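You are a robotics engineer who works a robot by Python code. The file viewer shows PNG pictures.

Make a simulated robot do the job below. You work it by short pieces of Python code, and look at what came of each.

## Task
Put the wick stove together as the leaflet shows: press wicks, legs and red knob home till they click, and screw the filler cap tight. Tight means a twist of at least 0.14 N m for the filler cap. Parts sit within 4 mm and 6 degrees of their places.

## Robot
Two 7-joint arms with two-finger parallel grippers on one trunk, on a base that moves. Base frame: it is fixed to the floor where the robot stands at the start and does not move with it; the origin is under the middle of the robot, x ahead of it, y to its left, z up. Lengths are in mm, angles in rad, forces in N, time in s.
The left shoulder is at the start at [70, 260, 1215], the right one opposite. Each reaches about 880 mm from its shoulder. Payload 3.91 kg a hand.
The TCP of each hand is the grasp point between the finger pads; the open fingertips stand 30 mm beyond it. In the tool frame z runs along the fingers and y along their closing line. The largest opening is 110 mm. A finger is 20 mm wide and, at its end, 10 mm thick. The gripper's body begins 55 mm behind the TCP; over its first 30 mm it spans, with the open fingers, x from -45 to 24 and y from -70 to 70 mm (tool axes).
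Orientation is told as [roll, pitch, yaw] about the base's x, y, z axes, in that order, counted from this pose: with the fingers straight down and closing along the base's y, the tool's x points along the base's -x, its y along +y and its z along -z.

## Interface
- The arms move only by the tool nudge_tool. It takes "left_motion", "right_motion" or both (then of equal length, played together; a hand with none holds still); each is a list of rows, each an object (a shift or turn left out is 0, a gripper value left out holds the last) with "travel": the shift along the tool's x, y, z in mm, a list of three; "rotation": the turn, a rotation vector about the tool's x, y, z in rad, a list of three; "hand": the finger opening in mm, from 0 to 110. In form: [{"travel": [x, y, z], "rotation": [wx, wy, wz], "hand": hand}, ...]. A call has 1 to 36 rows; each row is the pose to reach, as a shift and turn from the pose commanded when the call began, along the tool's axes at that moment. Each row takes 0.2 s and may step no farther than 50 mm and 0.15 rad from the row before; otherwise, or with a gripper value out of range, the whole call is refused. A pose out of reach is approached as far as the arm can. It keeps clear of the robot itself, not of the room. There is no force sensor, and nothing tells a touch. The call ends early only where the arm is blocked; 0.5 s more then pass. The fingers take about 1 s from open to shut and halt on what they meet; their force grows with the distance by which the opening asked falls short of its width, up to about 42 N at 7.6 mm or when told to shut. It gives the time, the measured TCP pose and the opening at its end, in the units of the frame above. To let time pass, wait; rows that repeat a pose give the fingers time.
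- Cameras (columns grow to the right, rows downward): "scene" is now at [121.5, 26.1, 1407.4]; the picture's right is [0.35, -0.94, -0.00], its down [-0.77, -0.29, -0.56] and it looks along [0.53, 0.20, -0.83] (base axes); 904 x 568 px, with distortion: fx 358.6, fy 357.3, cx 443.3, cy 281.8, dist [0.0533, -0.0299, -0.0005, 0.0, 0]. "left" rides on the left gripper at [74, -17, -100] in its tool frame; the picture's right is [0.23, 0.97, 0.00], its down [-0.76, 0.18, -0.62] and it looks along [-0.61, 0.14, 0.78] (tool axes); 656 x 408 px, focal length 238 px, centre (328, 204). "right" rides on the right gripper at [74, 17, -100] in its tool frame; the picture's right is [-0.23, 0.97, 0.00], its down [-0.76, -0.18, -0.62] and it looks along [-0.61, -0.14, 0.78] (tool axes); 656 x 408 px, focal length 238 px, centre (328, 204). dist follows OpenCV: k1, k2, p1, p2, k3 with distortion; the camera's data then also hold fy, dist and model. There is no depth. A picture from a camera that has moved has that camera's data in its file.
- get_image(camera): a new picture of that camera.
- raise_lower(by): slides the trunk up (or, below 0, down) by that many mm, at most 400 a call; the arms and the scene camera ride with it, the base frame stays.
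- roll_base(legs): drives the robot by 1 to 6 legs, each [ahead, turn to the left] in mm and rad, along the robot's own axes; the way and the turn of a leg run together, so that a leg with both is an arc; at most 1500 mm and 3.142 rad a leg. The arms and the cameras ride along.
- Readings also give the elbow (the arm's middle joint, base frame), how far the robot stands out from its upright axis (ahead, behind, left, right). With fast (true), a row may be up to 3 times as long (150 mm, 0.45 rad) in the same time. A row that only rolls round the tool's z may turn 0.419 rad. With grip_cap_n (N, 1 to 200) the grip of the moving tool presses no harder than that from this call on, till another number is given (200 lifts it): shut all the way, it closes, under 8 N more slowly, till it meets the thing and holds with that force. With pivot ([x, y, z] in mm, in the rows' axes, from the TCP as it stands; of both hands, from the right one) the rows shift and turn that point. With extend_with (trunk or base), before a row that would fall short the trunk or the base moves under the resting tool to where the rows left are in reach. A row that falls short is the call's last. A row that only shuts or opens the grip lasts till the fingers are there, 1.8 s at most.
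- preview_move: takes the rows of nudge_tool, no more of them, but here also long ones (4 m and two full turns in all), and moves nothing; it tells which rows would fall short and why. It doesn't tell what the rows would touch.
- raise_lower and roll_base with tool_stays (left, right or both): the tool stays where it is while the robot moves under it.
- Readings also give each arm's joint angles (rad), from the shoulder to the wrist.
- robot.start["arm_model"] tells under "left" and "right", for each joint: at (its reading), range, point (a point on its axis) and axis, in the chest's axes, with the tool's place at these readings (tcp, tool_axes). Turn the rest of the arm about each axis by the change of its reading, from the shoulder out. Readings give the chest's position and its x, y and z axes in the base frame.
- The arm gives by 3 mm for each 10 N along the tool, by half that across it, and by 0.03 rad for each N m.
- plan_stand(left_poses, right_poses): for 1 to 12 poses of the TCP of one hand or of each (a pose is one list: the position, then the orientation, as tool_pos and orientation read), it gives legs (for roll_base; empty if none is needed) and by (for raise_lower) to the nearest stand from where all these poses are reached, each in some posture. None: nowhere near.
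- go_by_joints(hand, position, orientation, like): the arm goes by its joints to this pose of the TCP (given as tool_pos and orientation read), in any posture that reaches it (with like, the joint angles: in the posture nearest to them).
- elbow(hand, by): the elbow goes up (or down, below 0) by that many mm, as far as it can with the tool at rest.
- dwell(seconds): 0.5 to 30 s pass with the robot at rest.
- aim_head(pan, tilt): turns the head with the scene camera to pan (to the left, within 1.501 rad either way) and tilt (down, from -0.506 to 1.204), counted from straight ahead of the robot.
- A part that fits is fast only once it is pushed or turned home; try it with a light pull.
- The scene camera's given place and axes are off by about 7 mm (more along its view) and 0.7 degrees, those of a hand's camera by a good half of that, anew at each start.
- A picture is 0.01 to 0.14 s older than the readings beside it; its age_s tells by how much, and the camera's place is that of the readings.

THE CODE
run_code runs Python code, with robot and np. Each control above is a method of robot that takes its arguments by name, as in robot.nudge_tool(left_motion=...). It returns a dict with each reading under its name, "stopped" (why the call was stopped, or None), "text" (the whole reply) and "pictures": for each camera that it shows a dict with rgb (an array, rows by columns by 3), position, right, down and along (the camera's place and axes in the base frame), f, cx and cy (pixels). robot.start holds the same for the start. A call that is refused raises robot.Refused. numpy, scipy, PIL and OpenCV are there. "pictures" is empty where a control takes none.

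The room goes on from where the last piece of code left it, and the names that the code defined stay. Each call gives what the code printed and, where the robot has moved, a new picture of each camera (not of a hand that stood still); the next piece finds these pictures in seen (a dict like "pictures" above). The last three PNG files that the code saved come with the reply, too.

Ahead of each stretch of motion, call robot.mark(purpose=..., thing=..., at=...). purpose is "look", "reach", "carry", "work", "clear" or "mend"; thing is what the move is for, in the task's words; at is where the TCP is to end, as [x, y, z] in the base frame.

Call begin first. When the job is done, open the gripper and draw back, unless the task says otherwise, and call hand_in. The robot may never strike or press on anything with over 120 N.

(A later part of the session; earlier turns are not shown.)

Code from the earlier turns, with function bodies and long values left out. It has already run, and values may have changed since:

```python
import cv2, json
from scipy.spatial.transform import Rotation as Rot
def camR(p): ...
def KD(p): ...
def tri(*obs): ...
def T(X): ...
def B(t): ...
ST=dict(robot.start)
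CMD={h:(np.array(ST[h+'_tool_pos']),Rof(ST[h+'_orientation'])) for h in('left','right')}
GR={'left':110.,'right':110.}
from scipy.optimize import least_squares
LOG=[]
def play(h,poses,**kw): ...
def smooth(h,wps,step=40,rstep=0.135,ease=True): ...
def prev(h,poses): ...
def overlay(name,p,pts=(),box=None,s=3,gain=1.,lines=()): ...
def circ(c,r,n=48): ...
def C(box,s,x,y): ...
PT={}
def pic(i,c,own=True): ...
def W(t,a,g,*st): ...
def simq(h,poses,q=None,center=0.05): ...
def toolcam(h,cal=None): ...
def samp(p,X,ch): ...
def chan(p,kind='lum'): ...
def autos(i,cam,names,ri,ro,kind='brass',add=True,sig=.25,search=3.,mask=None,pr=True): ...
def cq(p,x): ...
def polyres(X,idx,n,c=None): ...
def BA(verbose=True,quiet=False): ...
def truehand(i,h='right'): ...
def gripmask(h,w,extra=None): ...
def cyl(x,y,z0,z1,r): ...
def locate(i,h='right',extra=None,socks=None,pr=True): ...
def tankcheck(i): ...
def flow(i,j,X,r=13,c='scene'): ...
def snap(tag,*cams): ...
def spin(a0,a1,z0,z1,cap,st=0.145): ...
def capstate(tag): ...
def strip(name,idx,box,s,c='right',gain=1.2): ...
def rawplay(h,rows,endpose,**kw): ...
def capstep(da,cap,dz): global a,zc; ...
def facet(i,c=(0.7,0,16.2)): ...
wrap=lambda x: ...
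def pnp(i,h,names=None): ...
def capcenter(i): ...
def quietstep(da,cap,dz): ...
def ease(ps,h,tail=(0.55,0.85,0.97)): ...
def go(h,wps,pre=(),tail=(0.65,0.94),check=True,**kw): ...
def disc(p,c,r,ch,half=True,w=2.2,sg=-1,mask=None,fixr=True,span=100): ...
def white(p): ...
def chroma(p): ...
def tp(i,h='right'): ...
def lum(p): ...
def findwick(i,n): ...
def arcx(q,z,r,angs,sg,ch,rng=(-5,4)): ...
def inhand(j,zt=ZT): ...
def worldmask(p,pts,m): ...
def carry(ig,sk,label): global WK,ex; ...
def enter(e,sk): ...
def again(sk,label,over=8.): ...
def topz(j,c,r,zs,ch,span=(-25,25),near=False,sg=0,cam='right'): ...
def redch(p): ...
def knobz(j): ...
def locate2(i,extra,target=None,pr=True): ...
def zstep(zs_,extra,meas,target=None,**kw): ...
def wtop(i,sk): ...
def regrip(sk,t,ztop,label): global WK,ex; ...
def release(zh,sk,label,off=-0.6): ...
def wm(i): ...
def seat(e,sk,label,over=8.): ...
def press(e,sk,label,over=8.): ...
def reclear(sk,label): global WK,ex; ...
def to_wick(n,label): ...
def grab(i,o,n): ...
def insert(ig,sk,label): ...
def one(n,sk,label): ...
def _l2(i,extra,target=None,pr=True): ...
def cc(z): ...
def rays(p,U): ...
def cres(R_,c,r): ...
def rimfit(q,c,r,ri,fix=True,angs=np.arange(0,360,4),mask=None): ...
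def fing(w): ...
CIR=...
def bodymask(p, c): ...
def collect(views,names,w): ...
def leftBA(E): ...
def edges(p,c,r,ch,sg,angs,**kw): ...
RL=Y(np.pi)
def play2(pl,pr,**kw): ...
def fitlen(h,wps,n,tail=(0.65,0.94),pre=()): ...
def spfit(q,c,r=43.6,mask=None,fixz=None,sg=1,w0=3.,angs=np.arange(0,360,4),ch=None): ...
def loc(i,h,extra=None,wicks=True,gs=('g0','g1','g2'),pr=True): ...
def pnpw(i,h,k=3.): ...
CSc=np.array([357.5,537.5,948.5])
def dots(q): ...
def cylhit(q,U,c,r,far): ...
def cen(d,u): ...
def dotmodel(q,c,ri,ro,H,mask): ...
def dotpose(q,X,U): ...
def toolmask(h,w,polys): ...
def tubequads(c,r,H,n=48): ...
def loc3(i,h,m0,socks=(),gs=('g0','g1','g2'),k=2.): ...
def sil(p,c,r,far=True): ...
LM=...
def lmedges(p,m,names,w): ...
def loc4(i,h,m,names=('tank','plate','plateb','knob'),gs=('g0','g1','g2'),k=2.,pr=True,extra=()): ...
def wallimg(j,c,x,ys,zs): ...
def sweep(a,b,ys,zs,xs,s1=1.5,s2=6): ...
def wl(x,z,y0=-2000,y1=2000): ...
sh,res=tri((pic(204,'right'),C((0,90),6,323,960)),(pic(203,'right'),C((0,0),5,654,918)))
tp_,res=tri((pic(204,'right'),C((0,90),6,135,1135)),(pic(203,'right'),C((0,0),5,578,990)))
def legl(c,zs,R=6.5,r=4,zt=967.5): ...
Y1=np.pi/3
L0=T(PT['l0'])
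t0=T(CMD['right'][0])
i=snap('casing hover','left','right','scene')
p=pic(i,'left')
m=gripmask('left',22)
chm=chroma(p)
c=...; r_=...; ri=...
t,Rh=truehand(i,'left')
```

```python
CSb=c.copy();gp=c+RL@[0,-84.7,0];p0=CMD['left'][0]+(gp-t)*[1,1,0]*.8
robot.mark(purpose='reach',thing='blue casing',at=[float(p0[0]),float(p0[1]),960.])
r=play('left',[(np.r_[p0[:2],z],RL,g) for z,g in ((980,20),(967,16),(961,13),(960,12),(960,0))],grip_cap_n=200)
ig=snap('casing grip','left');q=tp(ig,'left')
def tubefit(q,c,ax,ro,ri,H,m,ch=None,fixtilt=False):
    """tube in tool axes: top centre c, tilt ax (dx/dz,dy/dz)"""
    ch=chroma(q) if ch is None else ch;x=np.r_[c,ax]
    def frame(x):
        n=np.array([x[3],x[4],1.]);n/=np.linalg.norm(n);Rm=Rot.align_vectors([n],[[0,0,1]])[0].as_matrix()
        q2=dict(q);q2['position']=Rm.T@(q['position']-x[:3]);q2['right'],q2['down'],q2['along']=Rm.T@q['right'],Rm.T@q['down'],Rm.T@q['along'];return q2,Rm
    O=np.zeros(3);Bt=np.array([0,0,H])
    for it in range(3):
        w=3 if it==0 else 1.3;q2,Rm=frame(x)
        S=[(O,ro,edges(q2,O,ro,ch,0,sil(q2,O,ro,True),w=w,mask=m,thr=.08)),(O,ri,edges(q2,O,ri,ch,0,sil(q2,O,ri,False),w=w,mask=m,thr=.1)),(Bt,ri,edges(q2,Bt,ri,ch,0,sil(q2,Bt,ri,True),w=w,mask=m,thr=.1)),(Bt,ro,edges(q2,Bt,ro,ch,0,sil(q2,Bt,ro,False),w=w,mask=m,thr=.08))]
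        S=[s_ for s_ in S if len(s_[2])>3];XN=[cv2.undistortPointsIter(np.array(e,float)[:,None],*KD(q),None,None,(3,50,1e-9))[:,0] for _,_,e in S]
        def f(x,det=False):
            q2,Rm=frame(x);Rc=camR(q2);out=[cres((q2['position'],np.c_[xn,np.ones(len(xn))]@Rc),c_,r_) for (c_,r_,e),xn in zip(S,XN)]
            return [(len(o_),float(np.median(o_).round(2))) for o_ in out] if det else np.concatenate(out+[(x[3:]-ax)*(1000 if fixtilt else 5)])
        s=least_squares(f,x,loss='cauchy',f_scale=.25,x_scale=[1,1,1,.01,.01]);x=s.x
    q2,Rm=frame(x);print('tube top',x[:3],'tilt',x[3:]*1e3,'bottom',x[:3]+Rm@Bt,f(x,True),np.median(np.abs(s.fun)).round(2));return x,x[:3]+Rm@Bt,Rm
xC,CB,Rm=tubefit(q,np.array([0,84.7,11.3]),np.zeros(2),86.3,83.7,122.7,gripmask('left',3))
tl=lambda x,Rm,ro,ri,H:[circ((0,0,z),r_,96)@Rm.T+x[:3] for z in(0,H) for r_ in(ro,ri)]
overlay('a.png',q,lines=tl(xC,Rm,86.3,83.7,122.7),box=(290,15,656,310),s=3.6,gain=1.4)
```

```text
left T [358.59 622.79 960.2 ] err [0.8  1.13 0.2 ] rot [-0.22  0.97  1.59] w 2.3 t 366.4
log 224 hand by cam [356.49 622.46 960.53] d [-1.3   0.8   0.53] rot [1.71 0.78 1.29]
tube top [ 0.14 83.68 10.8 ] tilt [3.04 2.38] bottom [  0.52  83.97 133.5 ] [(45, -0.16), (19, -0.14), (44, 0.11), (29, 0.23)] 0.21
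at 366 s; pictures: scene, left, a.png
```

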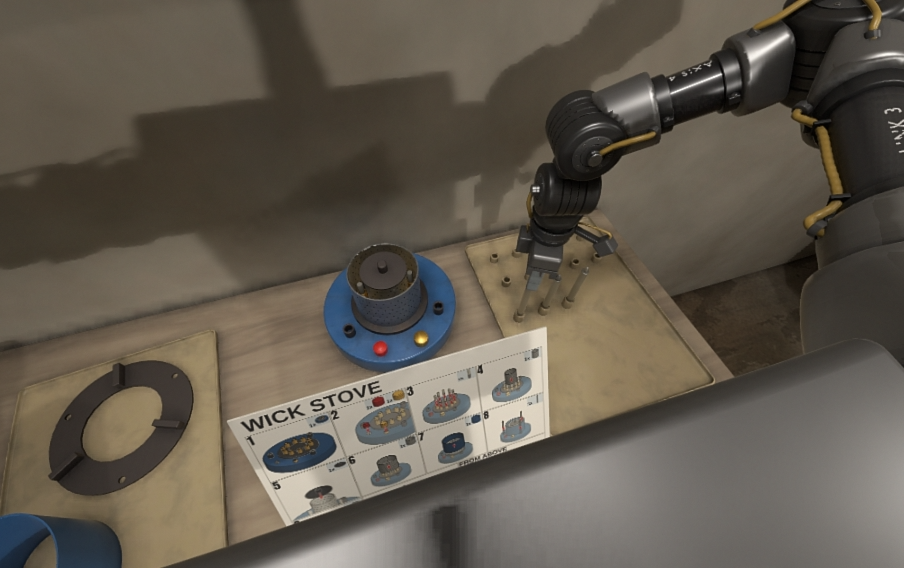

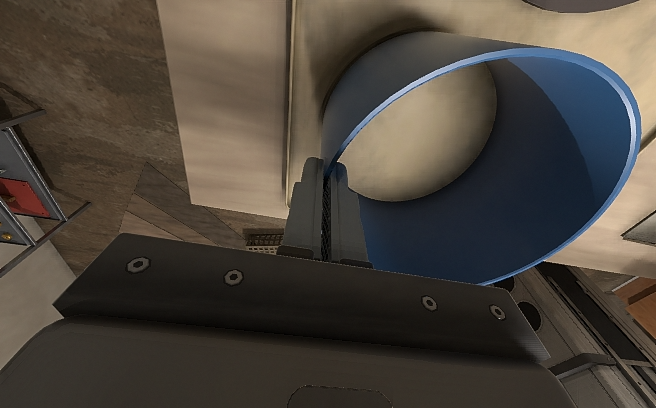

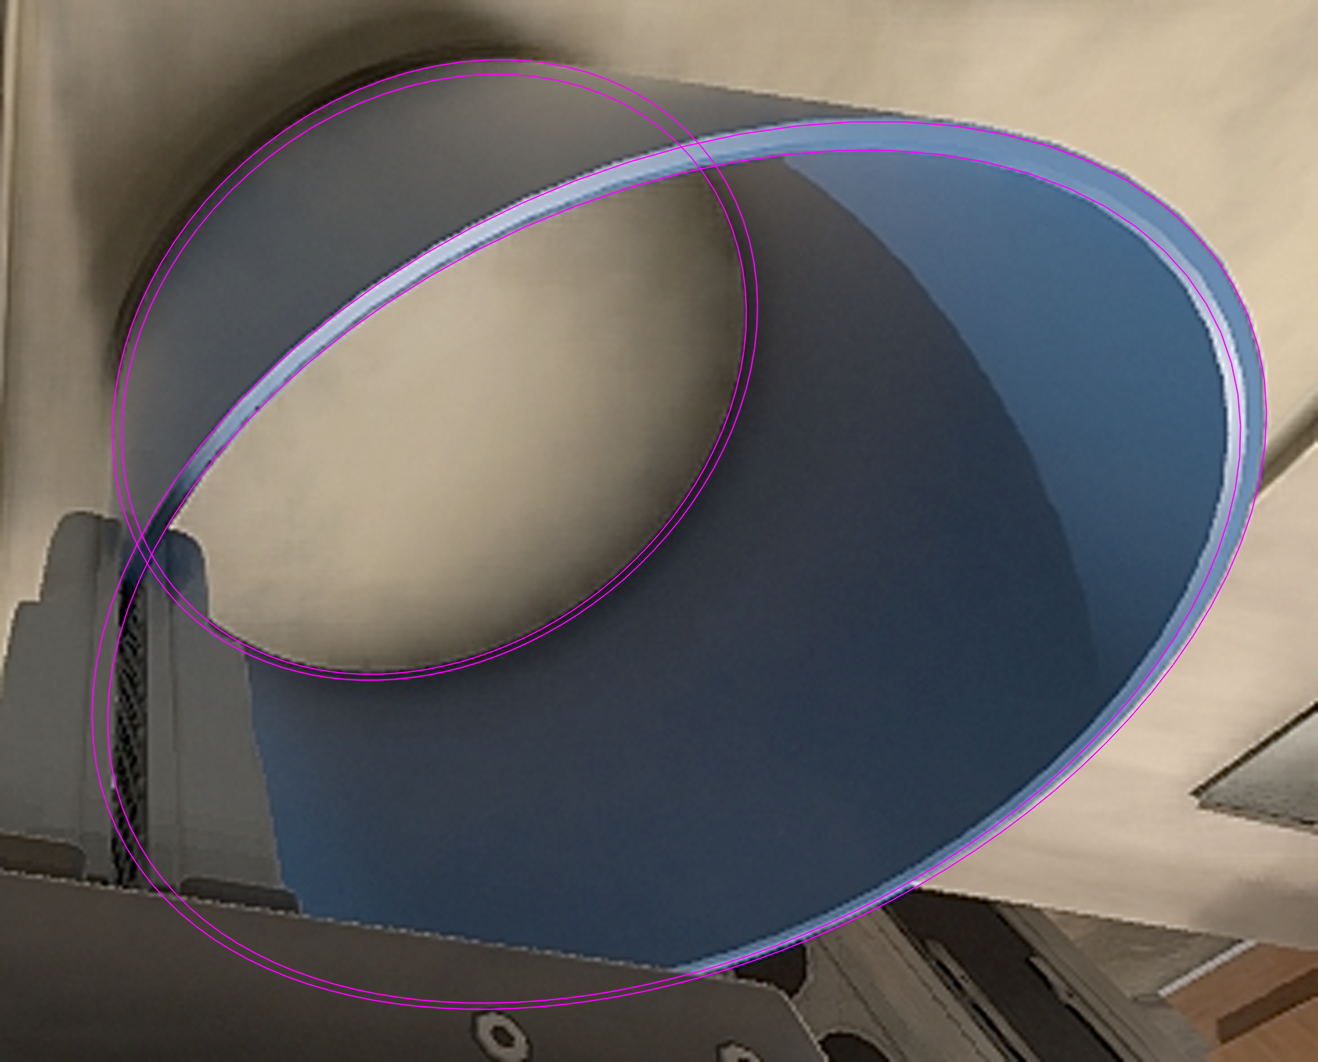

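```python
CB=np.array([0.4,84.2,134.]);p0=CMD['left'][0].copy();t0=T(p0);tg=T(cc(1021)-RL@CB)-[0.2,-0.4,-0.8]
robot.mark(purpose='carry',thing='blue casing',at=[float(x) for x in B((tg[0],tg[1],1014.5))])
r=go('left',[W((t0[0]+22,t0[1]-5,1035),np.pi,0),W((495,545,1112),np.pi,0),W((625,360,1160),np.pi,0),W((tg[0]-4,tg[1]+90,1168),np.pi,0),W((tg[0],tg[1]+8,1165),np.pi,0),W(tg,np.pi,0)],pre=[(p0+[0,0,z],RL,0) for z in (7,26)],step=42,tail=(0.6,0.88,0.98))
i=snap('casing over','left','scene');q=tp(i,'left')
xC2,CB2,Rm2=tubefit(q,xC[:3],xC[3:],86.3,83.7,122.7,gripmask('left',3),ch=lum(q))
overlay('a.png',q,lines=tl(xC2,Rm2,86.3,83.7,122.7),box=(290,15,656,310),s=3.6,gain=1.4)
```

```text
NOT MOVED: left hand would fall short: row 17, 18, 19, 20, 21, 22, 23, 24 (row 17: joint 1, 2 at its end (1 is at the shoulder); short by 29.0 mm and 0.0 rad; another posture of the arm reaches the last pose; with extend_with the robot looks for a place from which the rows are in reach)
Traceback (most recent call last):
  File "code162", line 3, in <module>
    r=go('left',[W((t0[0]+22,t0[1]-5,1035),np.pi,0),W((495,545,1112),np.pi,0),W((625,360,1160),np.pi,0),W((tg[0]-4,tg[1]+90,1168),np.pi,0),W((tg[0],tg[1]+8,1165),np.pi,0),W(tg,np.pi,0)],pre=[(p0+[0,0,z],RL,0) for z in (7,26)],step=42,tail=(0.6,0.88,0.98))
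  File "code74", line 14, in go
    if not t.startswith('every'): print('NOT MOVED:',t);raise RuntimeError('path')
                                                        ^^^^^^^^^^^^^^^^^^^^^^^^^^
RuntimeError: path
at 366 s; pictures: scene
```

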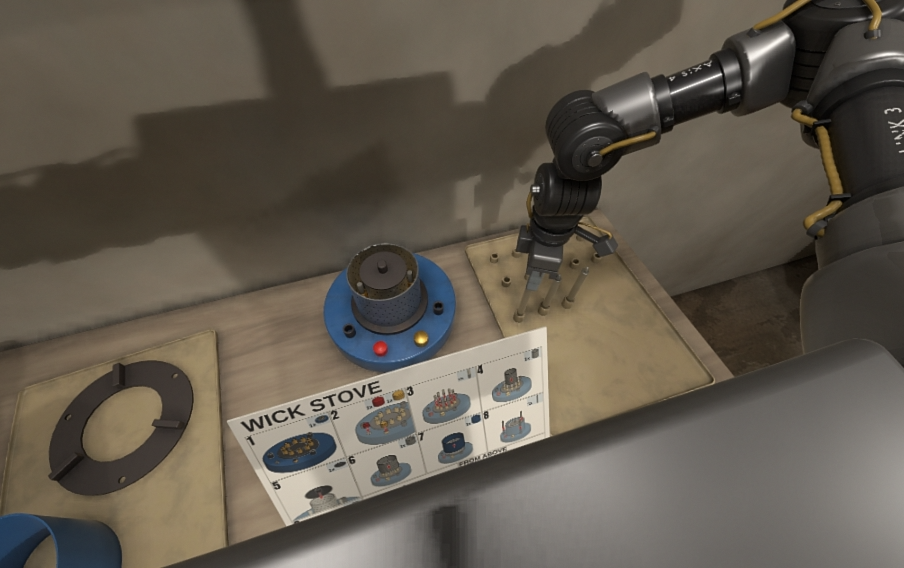

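```python
print(ST['left_joint angles'],T(np.array(ST['left_elbow'])),ST['chest position'],ST['trunk travel left (down, up)'])
for j in (209,211,212,213,215): print(j,LOG[j]['st']['left_joint angles'],T(np.array(LOG[j]['st']['left_elbow'])))
def mk(h,wps,pre=(),tail=(0.6,0.88,0.98),**kw):
    sv=(CMD[h],GR[h])
    if pre: CMD[h]=(pre[-1][0],pre[-1][1]);GR[h]=pre[-1][2]
    try: ps=smooth(h,wps,**kw)
    finally: CMD[h],GR[h]=sv
    return ease(list(pre)+ps,h,tail)
pre=[(p0+[0,0,z],RL,0) for z in (7,26)]
cands={'low':[W((t0[0]+22,t0[1]-5,1010),np.pi,0),W((495,545,1040),np.pi,0),W((625,400,1075),np.pi,0),W((tg[0]-4,tg[1]+200,1150),np.pi,0),W((tg[0],tg[1]+100,1162),np.pi,0),W((tg[0],tg[1]+8,1160),np.pi,0),W(tg,np.pi,0)],
'far':[W((t0[0]+30,t0[1]-3,1015),np.pi,0),W((560,570,1060),np.pi,0),W((690,400,1120),np.pi,0),W((700,220,1160),np.pi,0),W((tg[0],tg[1]+8,1162),np.pi,0),W(tg,np.pi,0)]}
for k,v in cands.items():
    ps=mk('left',v,pre,step=42);print(k,len(ps),prev('left',ps))
    for o_ in simq('left',ps)[::3]: print('  ',o_[0].round(2),round(float(np.max(o_[1])),2),o_[3].round(0))
```

```text
[1.489, 1.813, -1.962, 1.871, -1.114, -0.117, -1.541] [ 150.2   618.17 1333.6 ] [142.9, 15.9, 1339.1] [-850.0, 90.0]
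209 [1.152, 1.204, -2.128, 2.426, -0.949, -0.78, -0.562] [ 354.64  586.26 1260.  ]
211 [1.703, -0.131, -1.948, 1.283, -1.229, 0.236, -0.141] [ 581.61  167.87 1378.  ]
212 [1.672, -0.134, -1.965, 1.265, -1.211, 0.216, -0.15] [ 583.21  165.45 1366.7 ]
213 [1.728, -0.124, -1.927, 1.293, -1.251, 0.251, -0.14] [ 579.38  166.64 1386.2 ]
215 [1.52, 1.848, -1.866, 1.904, -1.243, -0.094, -1.536] [ 134.77  618.42 1335.9 ]
low 23 every row is in reach
   [ 1.38  1.81 -1.86  1.89 -1.1  -0.1  -1.53] 0.01 [ 151.  619. 1342.]
   [ 1.16  1.7  -1.42  1.93 -1.32 -0.04 -1.35] 0.02 [ 196.  623. 1351.]
   [ 1.64  1.4  -1.75  1.92 -1.46 -0.03 -1.05] 0.03 [ 308.  611. 1340.]
   [ 1.8   1.06 -1.94  1.86 -1.38  0.06 -0.79] 0.02 [ 419.  561. 1376.]
   [ 1.94  0.77 -2.03  1.83 -1.32  0.2  -0.55] 0.01 [ 489.  488. 1431.]
   [ 2.02  0.48 -2.04  1.78 -1.25  0.34 -0.31] 0.01 [ 532.  395. 1478.]
   [ 2.02  0.19 -2.01  1.66 -1.19  0.41 -0.12] 0.01 [ 559.  287. 1490.]
   [ 2.01  0.09 -2.01  1.59 -1.16  0.43 -0.08] 0.01 [ 562.  250. 1487.]
far 25 every row is in reach
   [ 1.38  1.81 -1.86  1.89 -1.1  -0.1  -1.53] 0.01 [ 151.  619. 1342.]
   [ 1.16  1.71 -1.4   1.89 -1.33 -0.02 -1.39] 0.02 [ 195.  623. 1352.]
   [ 1.76  1.39 -1.87  1.68 -1.46  0.02 -1.28] 0.03 [ 310.  611. 1348.]
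   [ 1.87  1.09 -1.99  1.55 -1.42  0.14 -1.13] 0.02 [ 407.  567. 1385.]
   [ 1.94  0.82 -2.07  1.56 -1.35  0.25 -0.86] 0.01 [ 478.  502. 1427.]
   [ 2.01  0.59 -2.08  1.63 -1.29  0.34 -0.57] 0.01 [ 518.  432. 1464.]
   [ 2.02  0.35 -2.04  1.67 -1.22  0.39 -0.28] 0.01 [ 548.  347. 1484.]
   [ 2.01  0.12 -2.01  1.61 -1.18  0.42 -0.1 ] 0.01 [ 562.  262. 1488.]
   [ 2.01  0.09 -2.01  1.59 -1.16  0.43 -0.08] 0.01 [ 562.  249. 1487.]
at 366 s; pictures: scene
```

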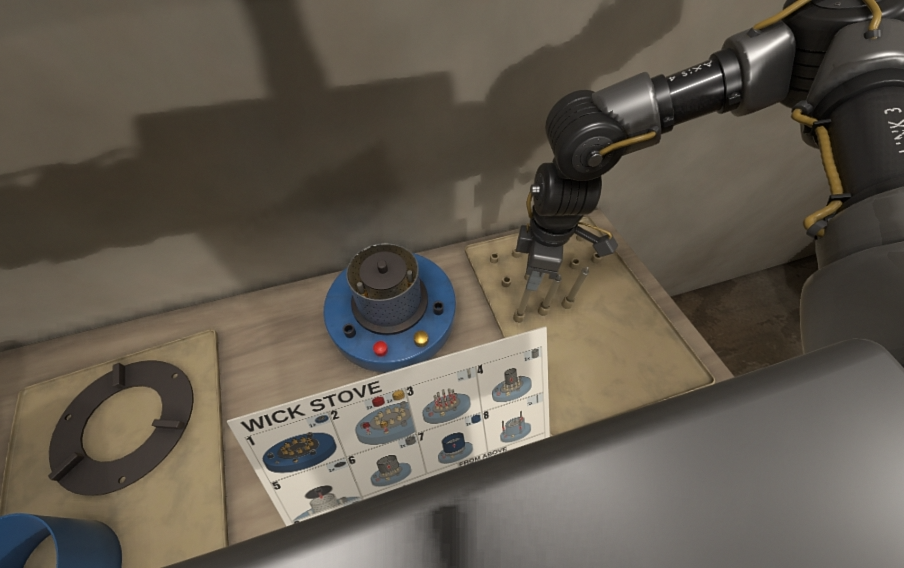

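```python
robot.mark(purpose='carry',thing='blue casing',at=[float(x) for x in B((tg[0],tg[1],1014.5))])
r=play('left',mk('left',cands['low'],pre,step=42))
i=snap('casing over','left','scene');q=tp(i,'left')
xC2,CB2,Rm2=tubefit(q,xC[:3],xC[3:],86.3,83.7,122.7,gripmask('left',3),ch=lum(q))
overlay('a.png',q,lines=tl(xC2,Rm2,86.3,83.7,122.7),box=(290,15,656,310),s=3.6,gain=1.4);print(ST['left_joint angles'])
```

```text
left T [ 679.51   44.73 1154.4 ] err [ 2.85  0.46 -1.4 ] rot [ 3.15 -0.31 -2.41] w 2.3 t 371.2
log 225 hand by cam [ 677.78   44.09 1153.08] d [ 1.13 -0.17 -2.72] rot [ 3.79  0.64 -2.88]
tube top [ 0.71 84.32 12.11] tilt [ 1.82 -9.15] bottom [  0.94  83.19 134.8 ] [(34, 0.0), (20, -0.01), (52, -0.06), (29, 0.01)] 0.16
[1.967, 0.096, -1.958, 1.571, -1.229, 0.393, -0.108]
at 371 s; pictures: scene, left, a.png
```

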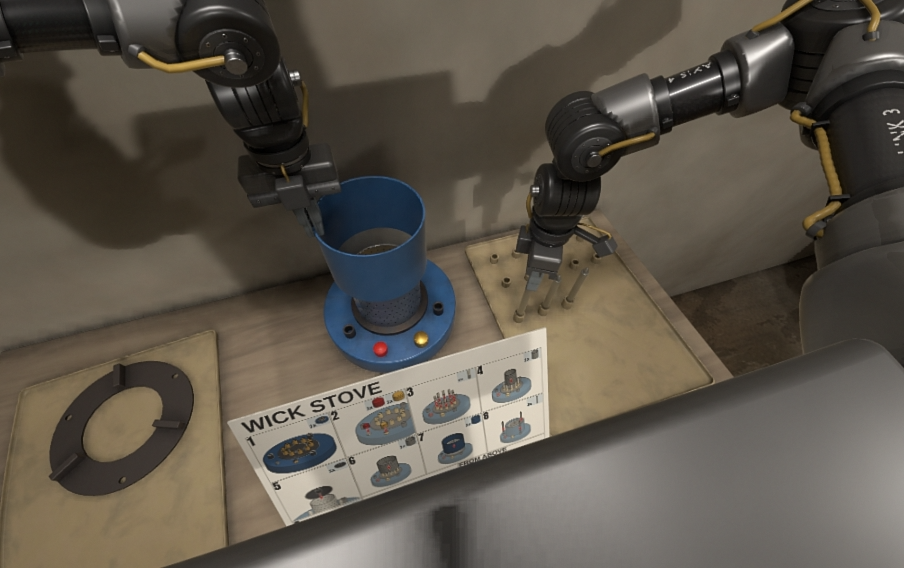

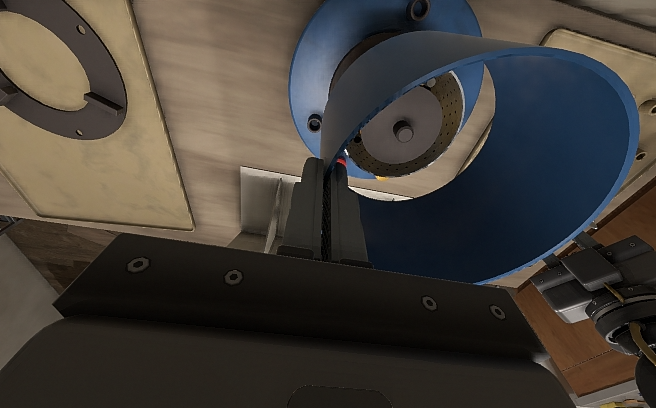

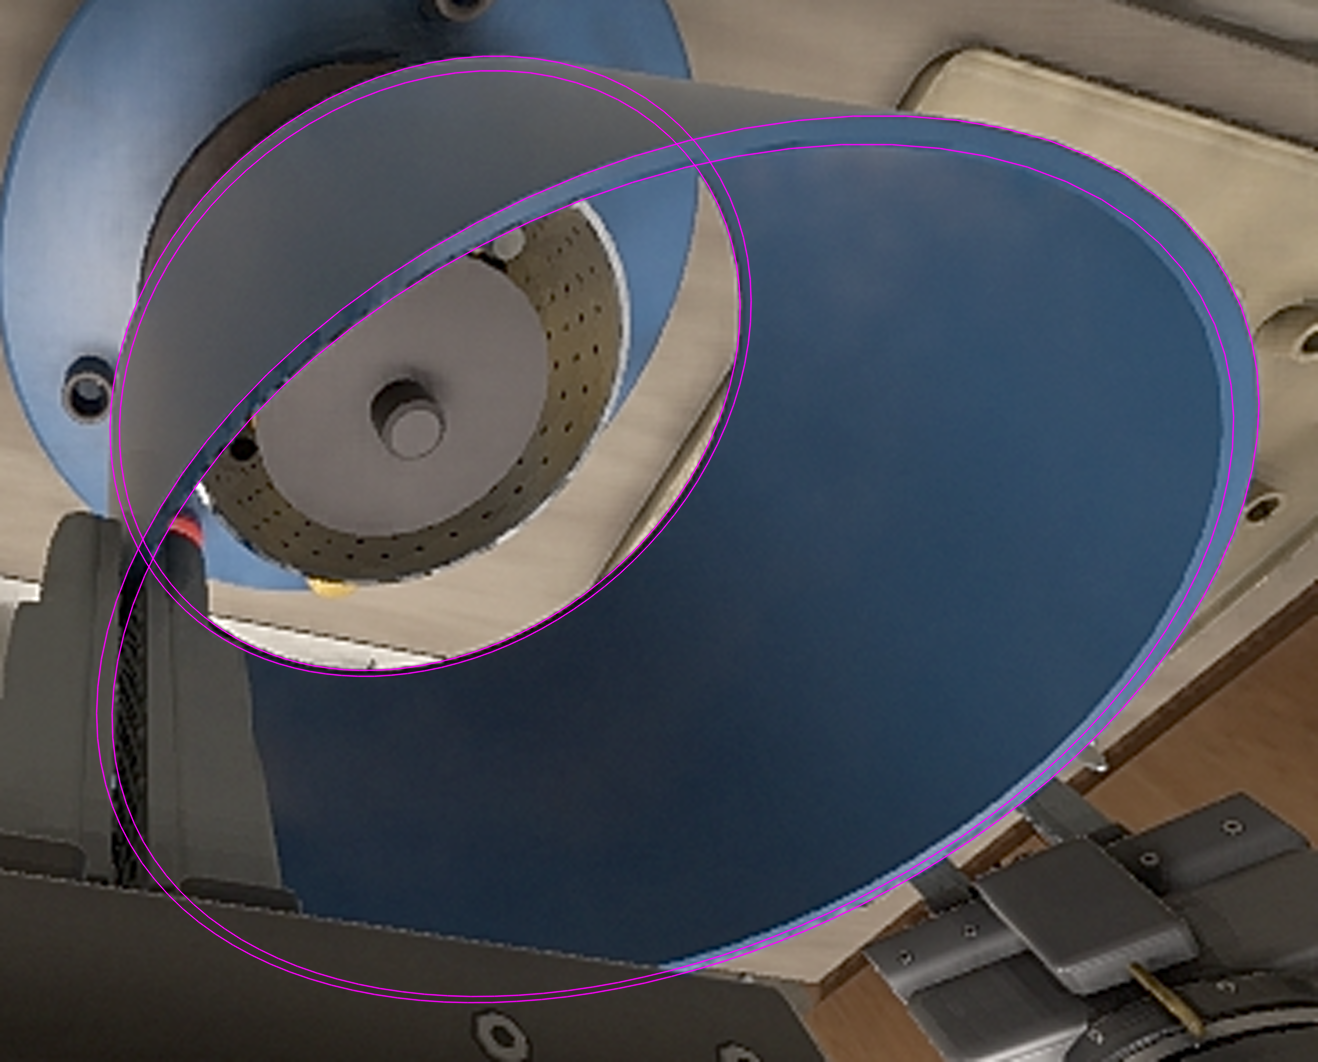

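```python
CB=np.array([0.9,83.3,134.9])
quads=[(Q-[0,0,0])@Rm2.T+xC2[:3] for Q in tubequads((0,0,0),86.5,122.7)+tubequads((0,0,0),83.,122.7)]
mC=toolmask('left',3,quads)
LM['spr']=dict(c=cc(993.8),r=43.6,ch=lum,sg=0,far=True)
t,Rh=loc4(i,'left',mC,names=('tank','spr'),k=3);e=t+Rh@CB-cc(880.3);print('bottom-centre',T(e))
if np.linalg.norm(e[:2])<5:
    p2=CMD['left'][0]-e*[1,1,0]*.8;zs=880.3+134.9
    r=play('left',[(np.r_[p2[:2],zs+z],RL,0) for z in (128,105,78,52,33,24,21,20.5)])
    i=snap('casing low','left','scene');t,Rh=loc4(i,'left',mC,names=('tank','spr'),k=3);e=t+Rh@CB-cc(880.3);print('bottom-centre',T(e))
    overlay('a.png',pic(i,'left'),lines=[circ(PT[g],10.2) for g in('g0','g1','g2')]+[circ(LM[n]['c'],LM[n]['r'],96) for n in('tank','spr','plate')],box=(240,0,560,260),s=4,gain=1.5)
    overlay('b.png',pic(i,'scene'),lines=[circ(t+Rh@CB,86.,96),circ(cc(880.3),80.4,96)]+[circ(PT[g],10.2) for g in('g1','g2')],box=(335,235,455,355),s=9,gain=1.6)
```

```text
loc [('tank', 56, 0.04, 0.08), ('spr', 74, 0.07, 0.17), ('g0', 30, 0.1, 0.23), ('g0', 26, 0.37, 0.39), ('g2', 34, 0.3, 0.3), ('g2', 12, 0.25, 0.27)] true-cmd [ 0.91 -1.36 -2.18] rot [ 7.9  2.1 -1.2]
bottom-centre [  1.08   1.04 137.75]
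left T [ 677.31   44.1  1033.2 ] err [ 1.52  0.67 -2.5 ] rot [ 3.15 -0.31 -2.41] w 2.3 t 372.9
log 226 hand by cam [ 675.49   42.16 1032.85] d [-0.3  -1.26 -2.85] rot [ 4.23 -1.09 -1.79]
  loc [('tank', 28, -0.01, 0.07), ('g0', 18, 0.27, 0.5), ('g0', 18, 0.0, 0.23)] true-cmd [ 0.45 -1.63 -2.56] rot [ 8.   1.9 -5.4]
bottom-centre [-0.56 -0.06 17.26]
at 373 s; pictures: scene, left, a.png, b.png
```

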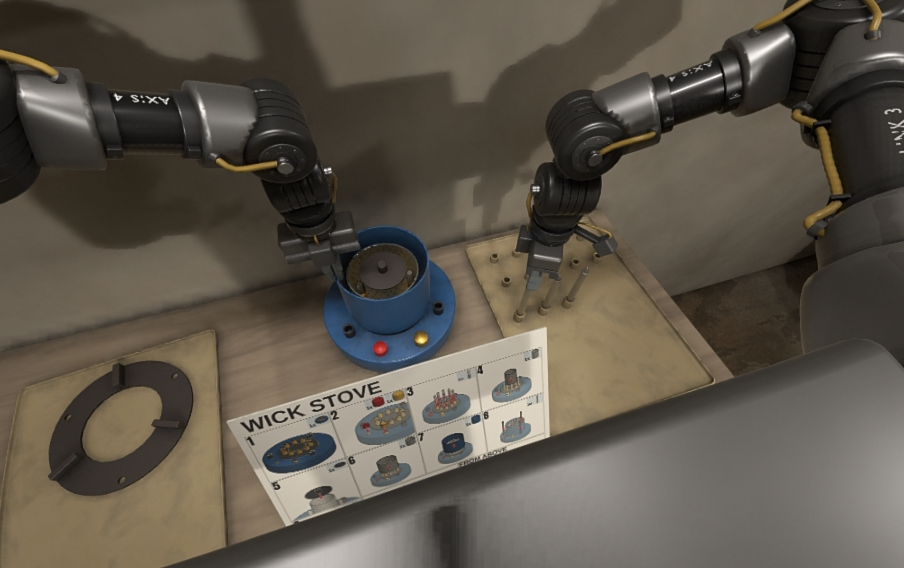

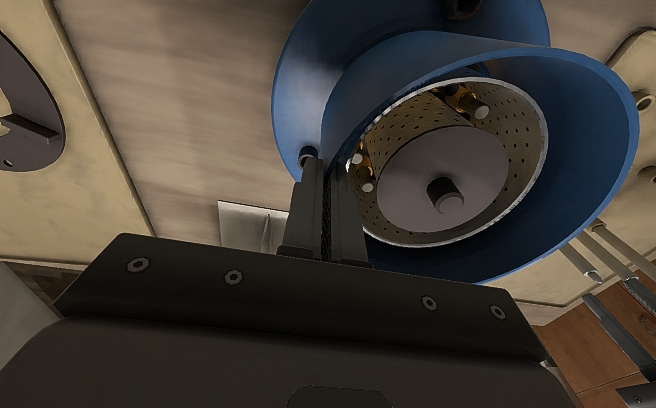

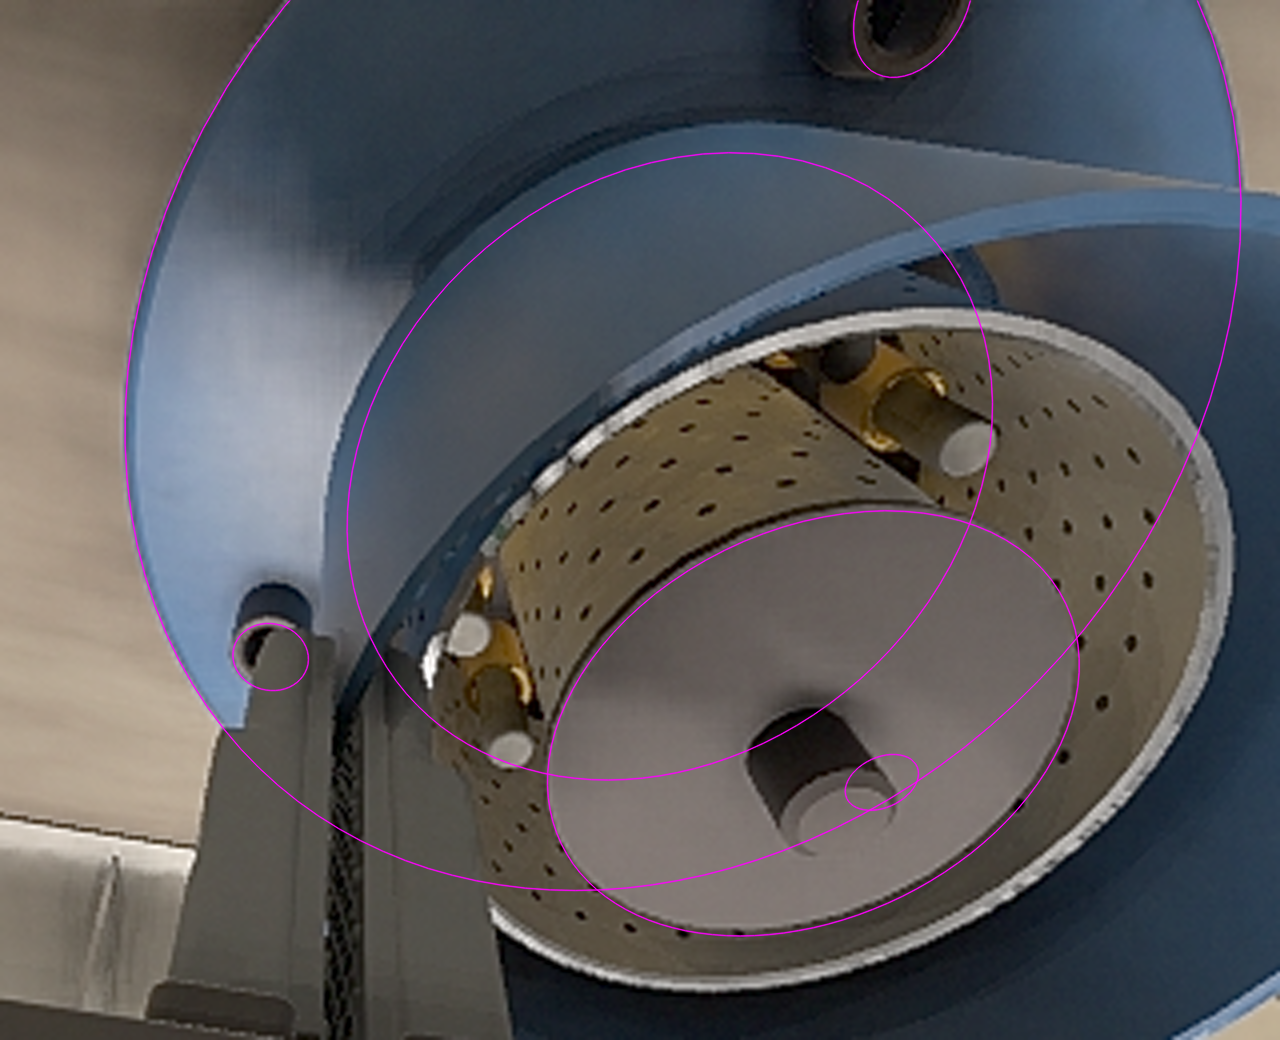

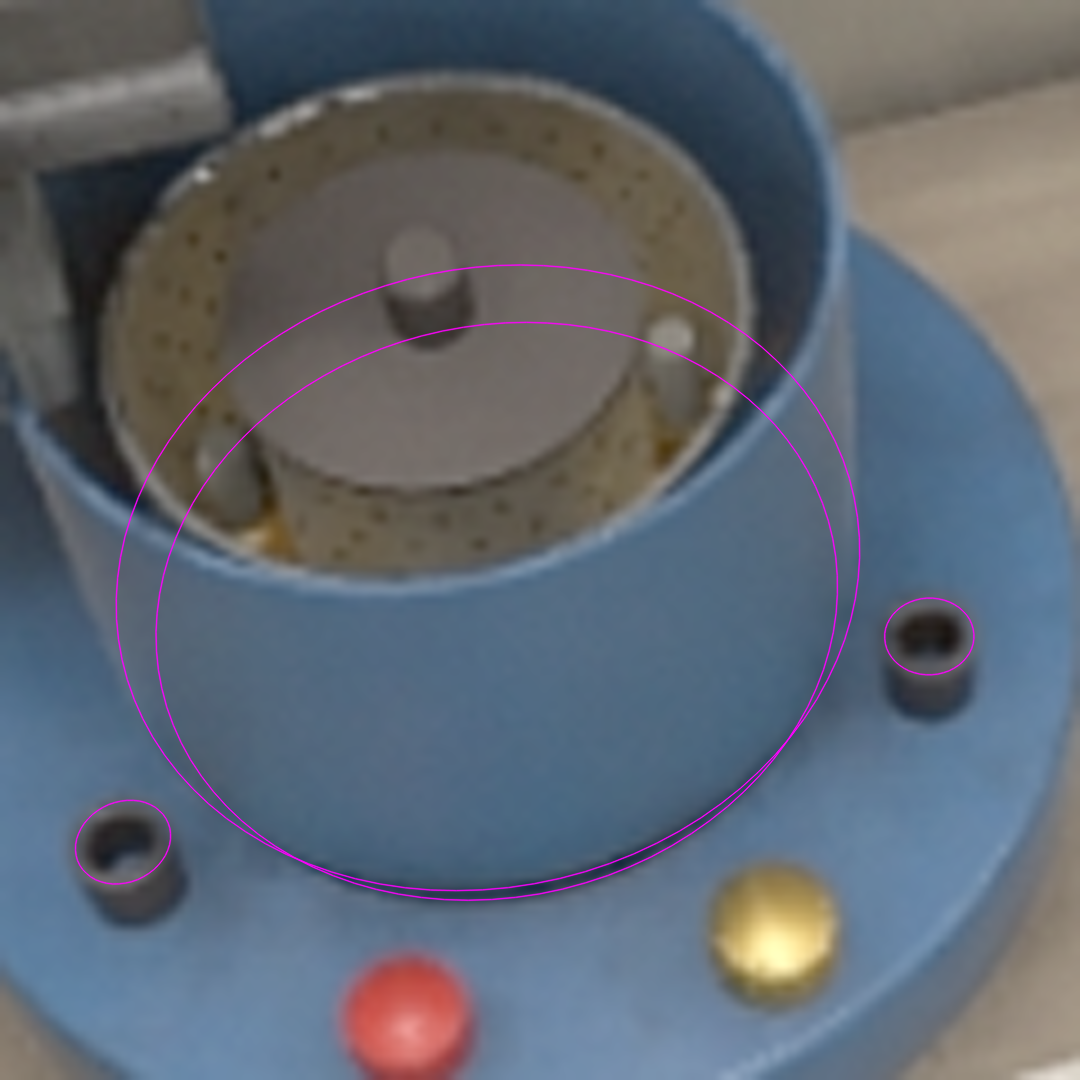

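```python
camt=toolcam('left')['position']
def facing(Q,c): m_=Q.mean(0);n_=(m_-c)*[1,1,0];return (camt-m_)@n_>0
mC2=toolmask('left',3,[Q for Q in quads if facing(Q,xC2[:3])])
mfar=toolmask('left',3,quads)
def loc5(i,h,masks,**kw):
    global lmedges
    _lm=lmedges
    def lm2(p,m,names,w):
        out={}
        for n in names: out.update(_lm(p,masks.get(n,m),[n],w))
        return out
    lmedges=lm2
    try: return loc4(i,h,masks['*'],**kw)
    finally: lmedges=_lm
t,Rh=loc5(i,'left',{'*':mfar,'spr':mC2},names=('tank','spr'),k=3);e=t+Rh@CB-cc(880.3);print('bottom-centre',T(e))
if np.linalg.norm(e[:2])<3:
    p2=CMD['left'][0]-e*[1,1,0]*.8;lag=t[2]-CMD['left'][0][2]
    r=play('left',[(np.r_[p2[:2],zs+z-lag],RL,0) for z in (14,9,4.5,1,-1.5,-2.3)])
    i=snap('casing down','left','scene');t,Rh=loc5(i,'left',{'*':mfar,'spr':mC2},names=('tank','spr'),k=3)
    xC3,CB3,Rm3=tubefit(tp(i,'left'),xC2[:3],xC2[3:],86.3,83.7,122.7,gripmask('left',3),ch=lum(tp(i,'left')));print('bottom-centre',T(t+Rh@CB3-cc(880.3)),'top',T(t+Rh@xC3[:3]-cc(880.3)))
    overlay('b.png',pic(i,'scene'),lines=[circ(cc(880.3),86.,96),circ(cc(1003),85,96)]+[circ(PT[g],10.2) for g in('g1','g2')],box=(330,225,455,355),s=9,gain=1.6)
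```

```text
loc [('tank', 28, 0.11, 0.18), ('spr', 69, -0.08, 0.14), ('g0', 18, -0.12, 0.37), ('g0', 18, 0.21, 0.26)] true-cmd [-0.26 -1.85 -1.3 ] rot [ 8.   2.1 -0.4]
bottom-centre [-0.89 -0.27 18.52]
left T [ 677.88   44.79 1014.  ] err [ 1.38  1.14 -0.2 ] rot [-3.37  1.27  4.6 ] w 2.3 t 374.3
log 227 hand by cam [ 677.52   45.35 1013.54] d [ 1.02  1.7  -0.66] rot [-5.6   1.95  5.75]
  loc [('tank', 27, 0.1, 0.16), ('spr', 69, -0.0, 0.11), ('g0', 18, 0.18, 0.49), ('g0', 18, 0.06, 0.26)] true-cmd [-0.07 -0.32  0.49] rot [-2.8  2.2  1.9]
tube top [ 0.69 84.37 12.1 ] tilt [ 2.93 -3.2 ] bottom [  1.05  83.98 134.8 ] [(33, 0.04), (21, -0.07), (16, 0.15), (30, -0.01)] 0.14
bottom-centre [ 0.02 -0.63 -0.22] top [  0.    -0.74 122.48]
at 374 s; pictures: scene, left, b.png
```

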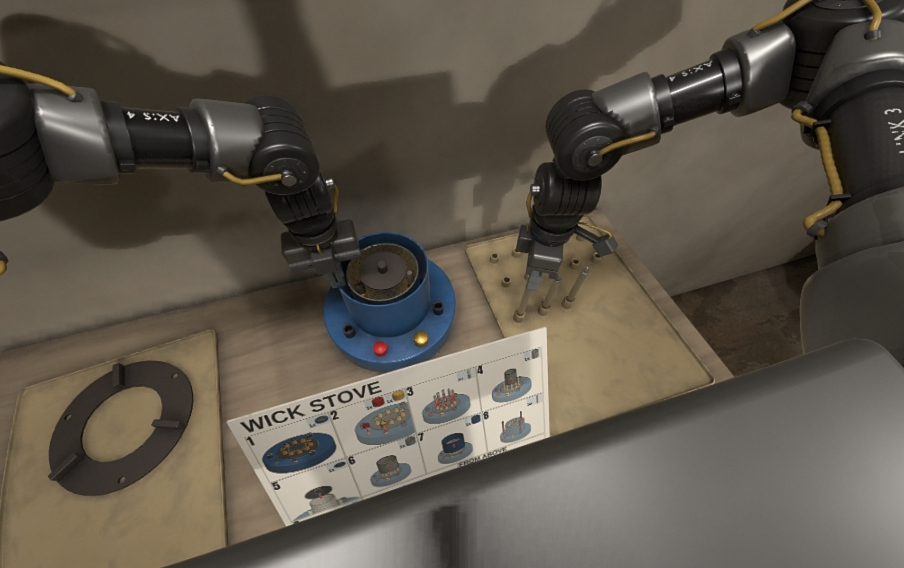

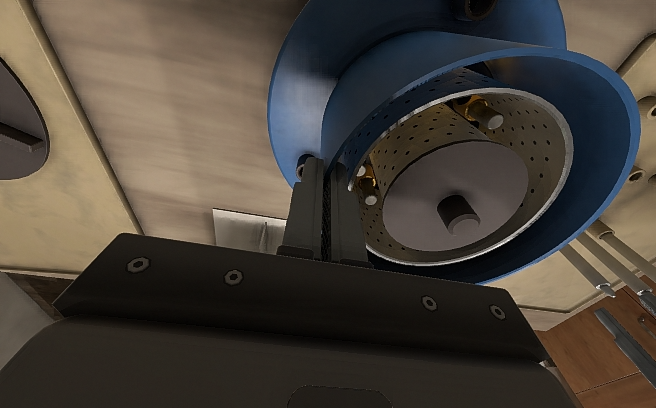

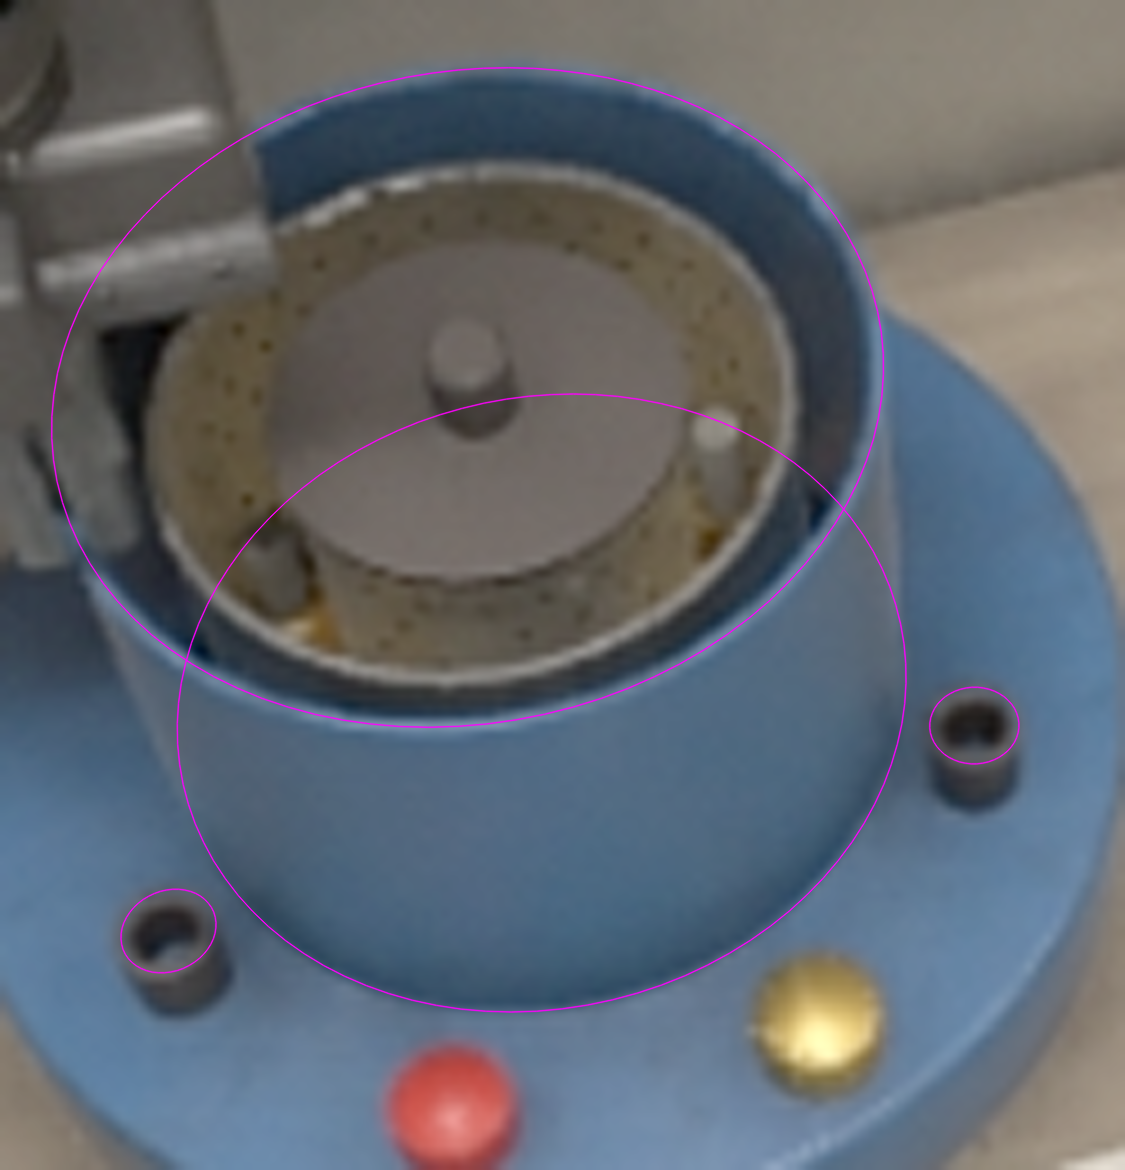

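```python
p2=CMD['left'][0].copy();t0=T(p2)
robot.mark(purpose='clear',thing='blue casing',at=[float(x) for x in B((t0[0],t0[1],1062))])
r=play('left',[(p2,RL,8.5)])
r=play('left',[(p2+[0,0,z],RL,g) for z,g in ((10,8.5),(27,8.5),(43,12),(49,14),(50,14))])
i=snap('casing placed','left','scene');iCP=i
overlay('a.png',pic(225,'left'),lines=[circ(*CIR[n][:2],96) for n in('ro','ri')],box=(0,0,140,150),s=8,gain=1.6)
overlay('b.png',pic(207,'left'),lines=[circ(*CIR[n][:2],96) for n in('ro','ri')],box=(195,0,395,90),s=7,gain=1.6)
overlay('c.png',pic(i,'scene'),lines=[circ(*CIR[n][:2],96) for n in('ro','ri')],box=(40,350,210,505),s=8,gain=1.9)
```

```text
left T [ 678.01   44.45 1012.6 ] err [ 1.5   0.81 -1.6 ] rot [5.85 1.35 5.59] w 8.6 t 375.1
left T [ 678.49   44.75 1063.  ] err [ 1.98  1.11 -1.2 ] rot [ 2.4  -1.49  7.59] w 13.4 t 376.4
log 228 hand by cam [ 677.1    45.22 1061.6 ] d [ 0.6   1.57 -2.6 ] rot [ 1.4  -2.36  4.34]
at 376 s; pictures: scene, left, a.png, b.png, c.png
```

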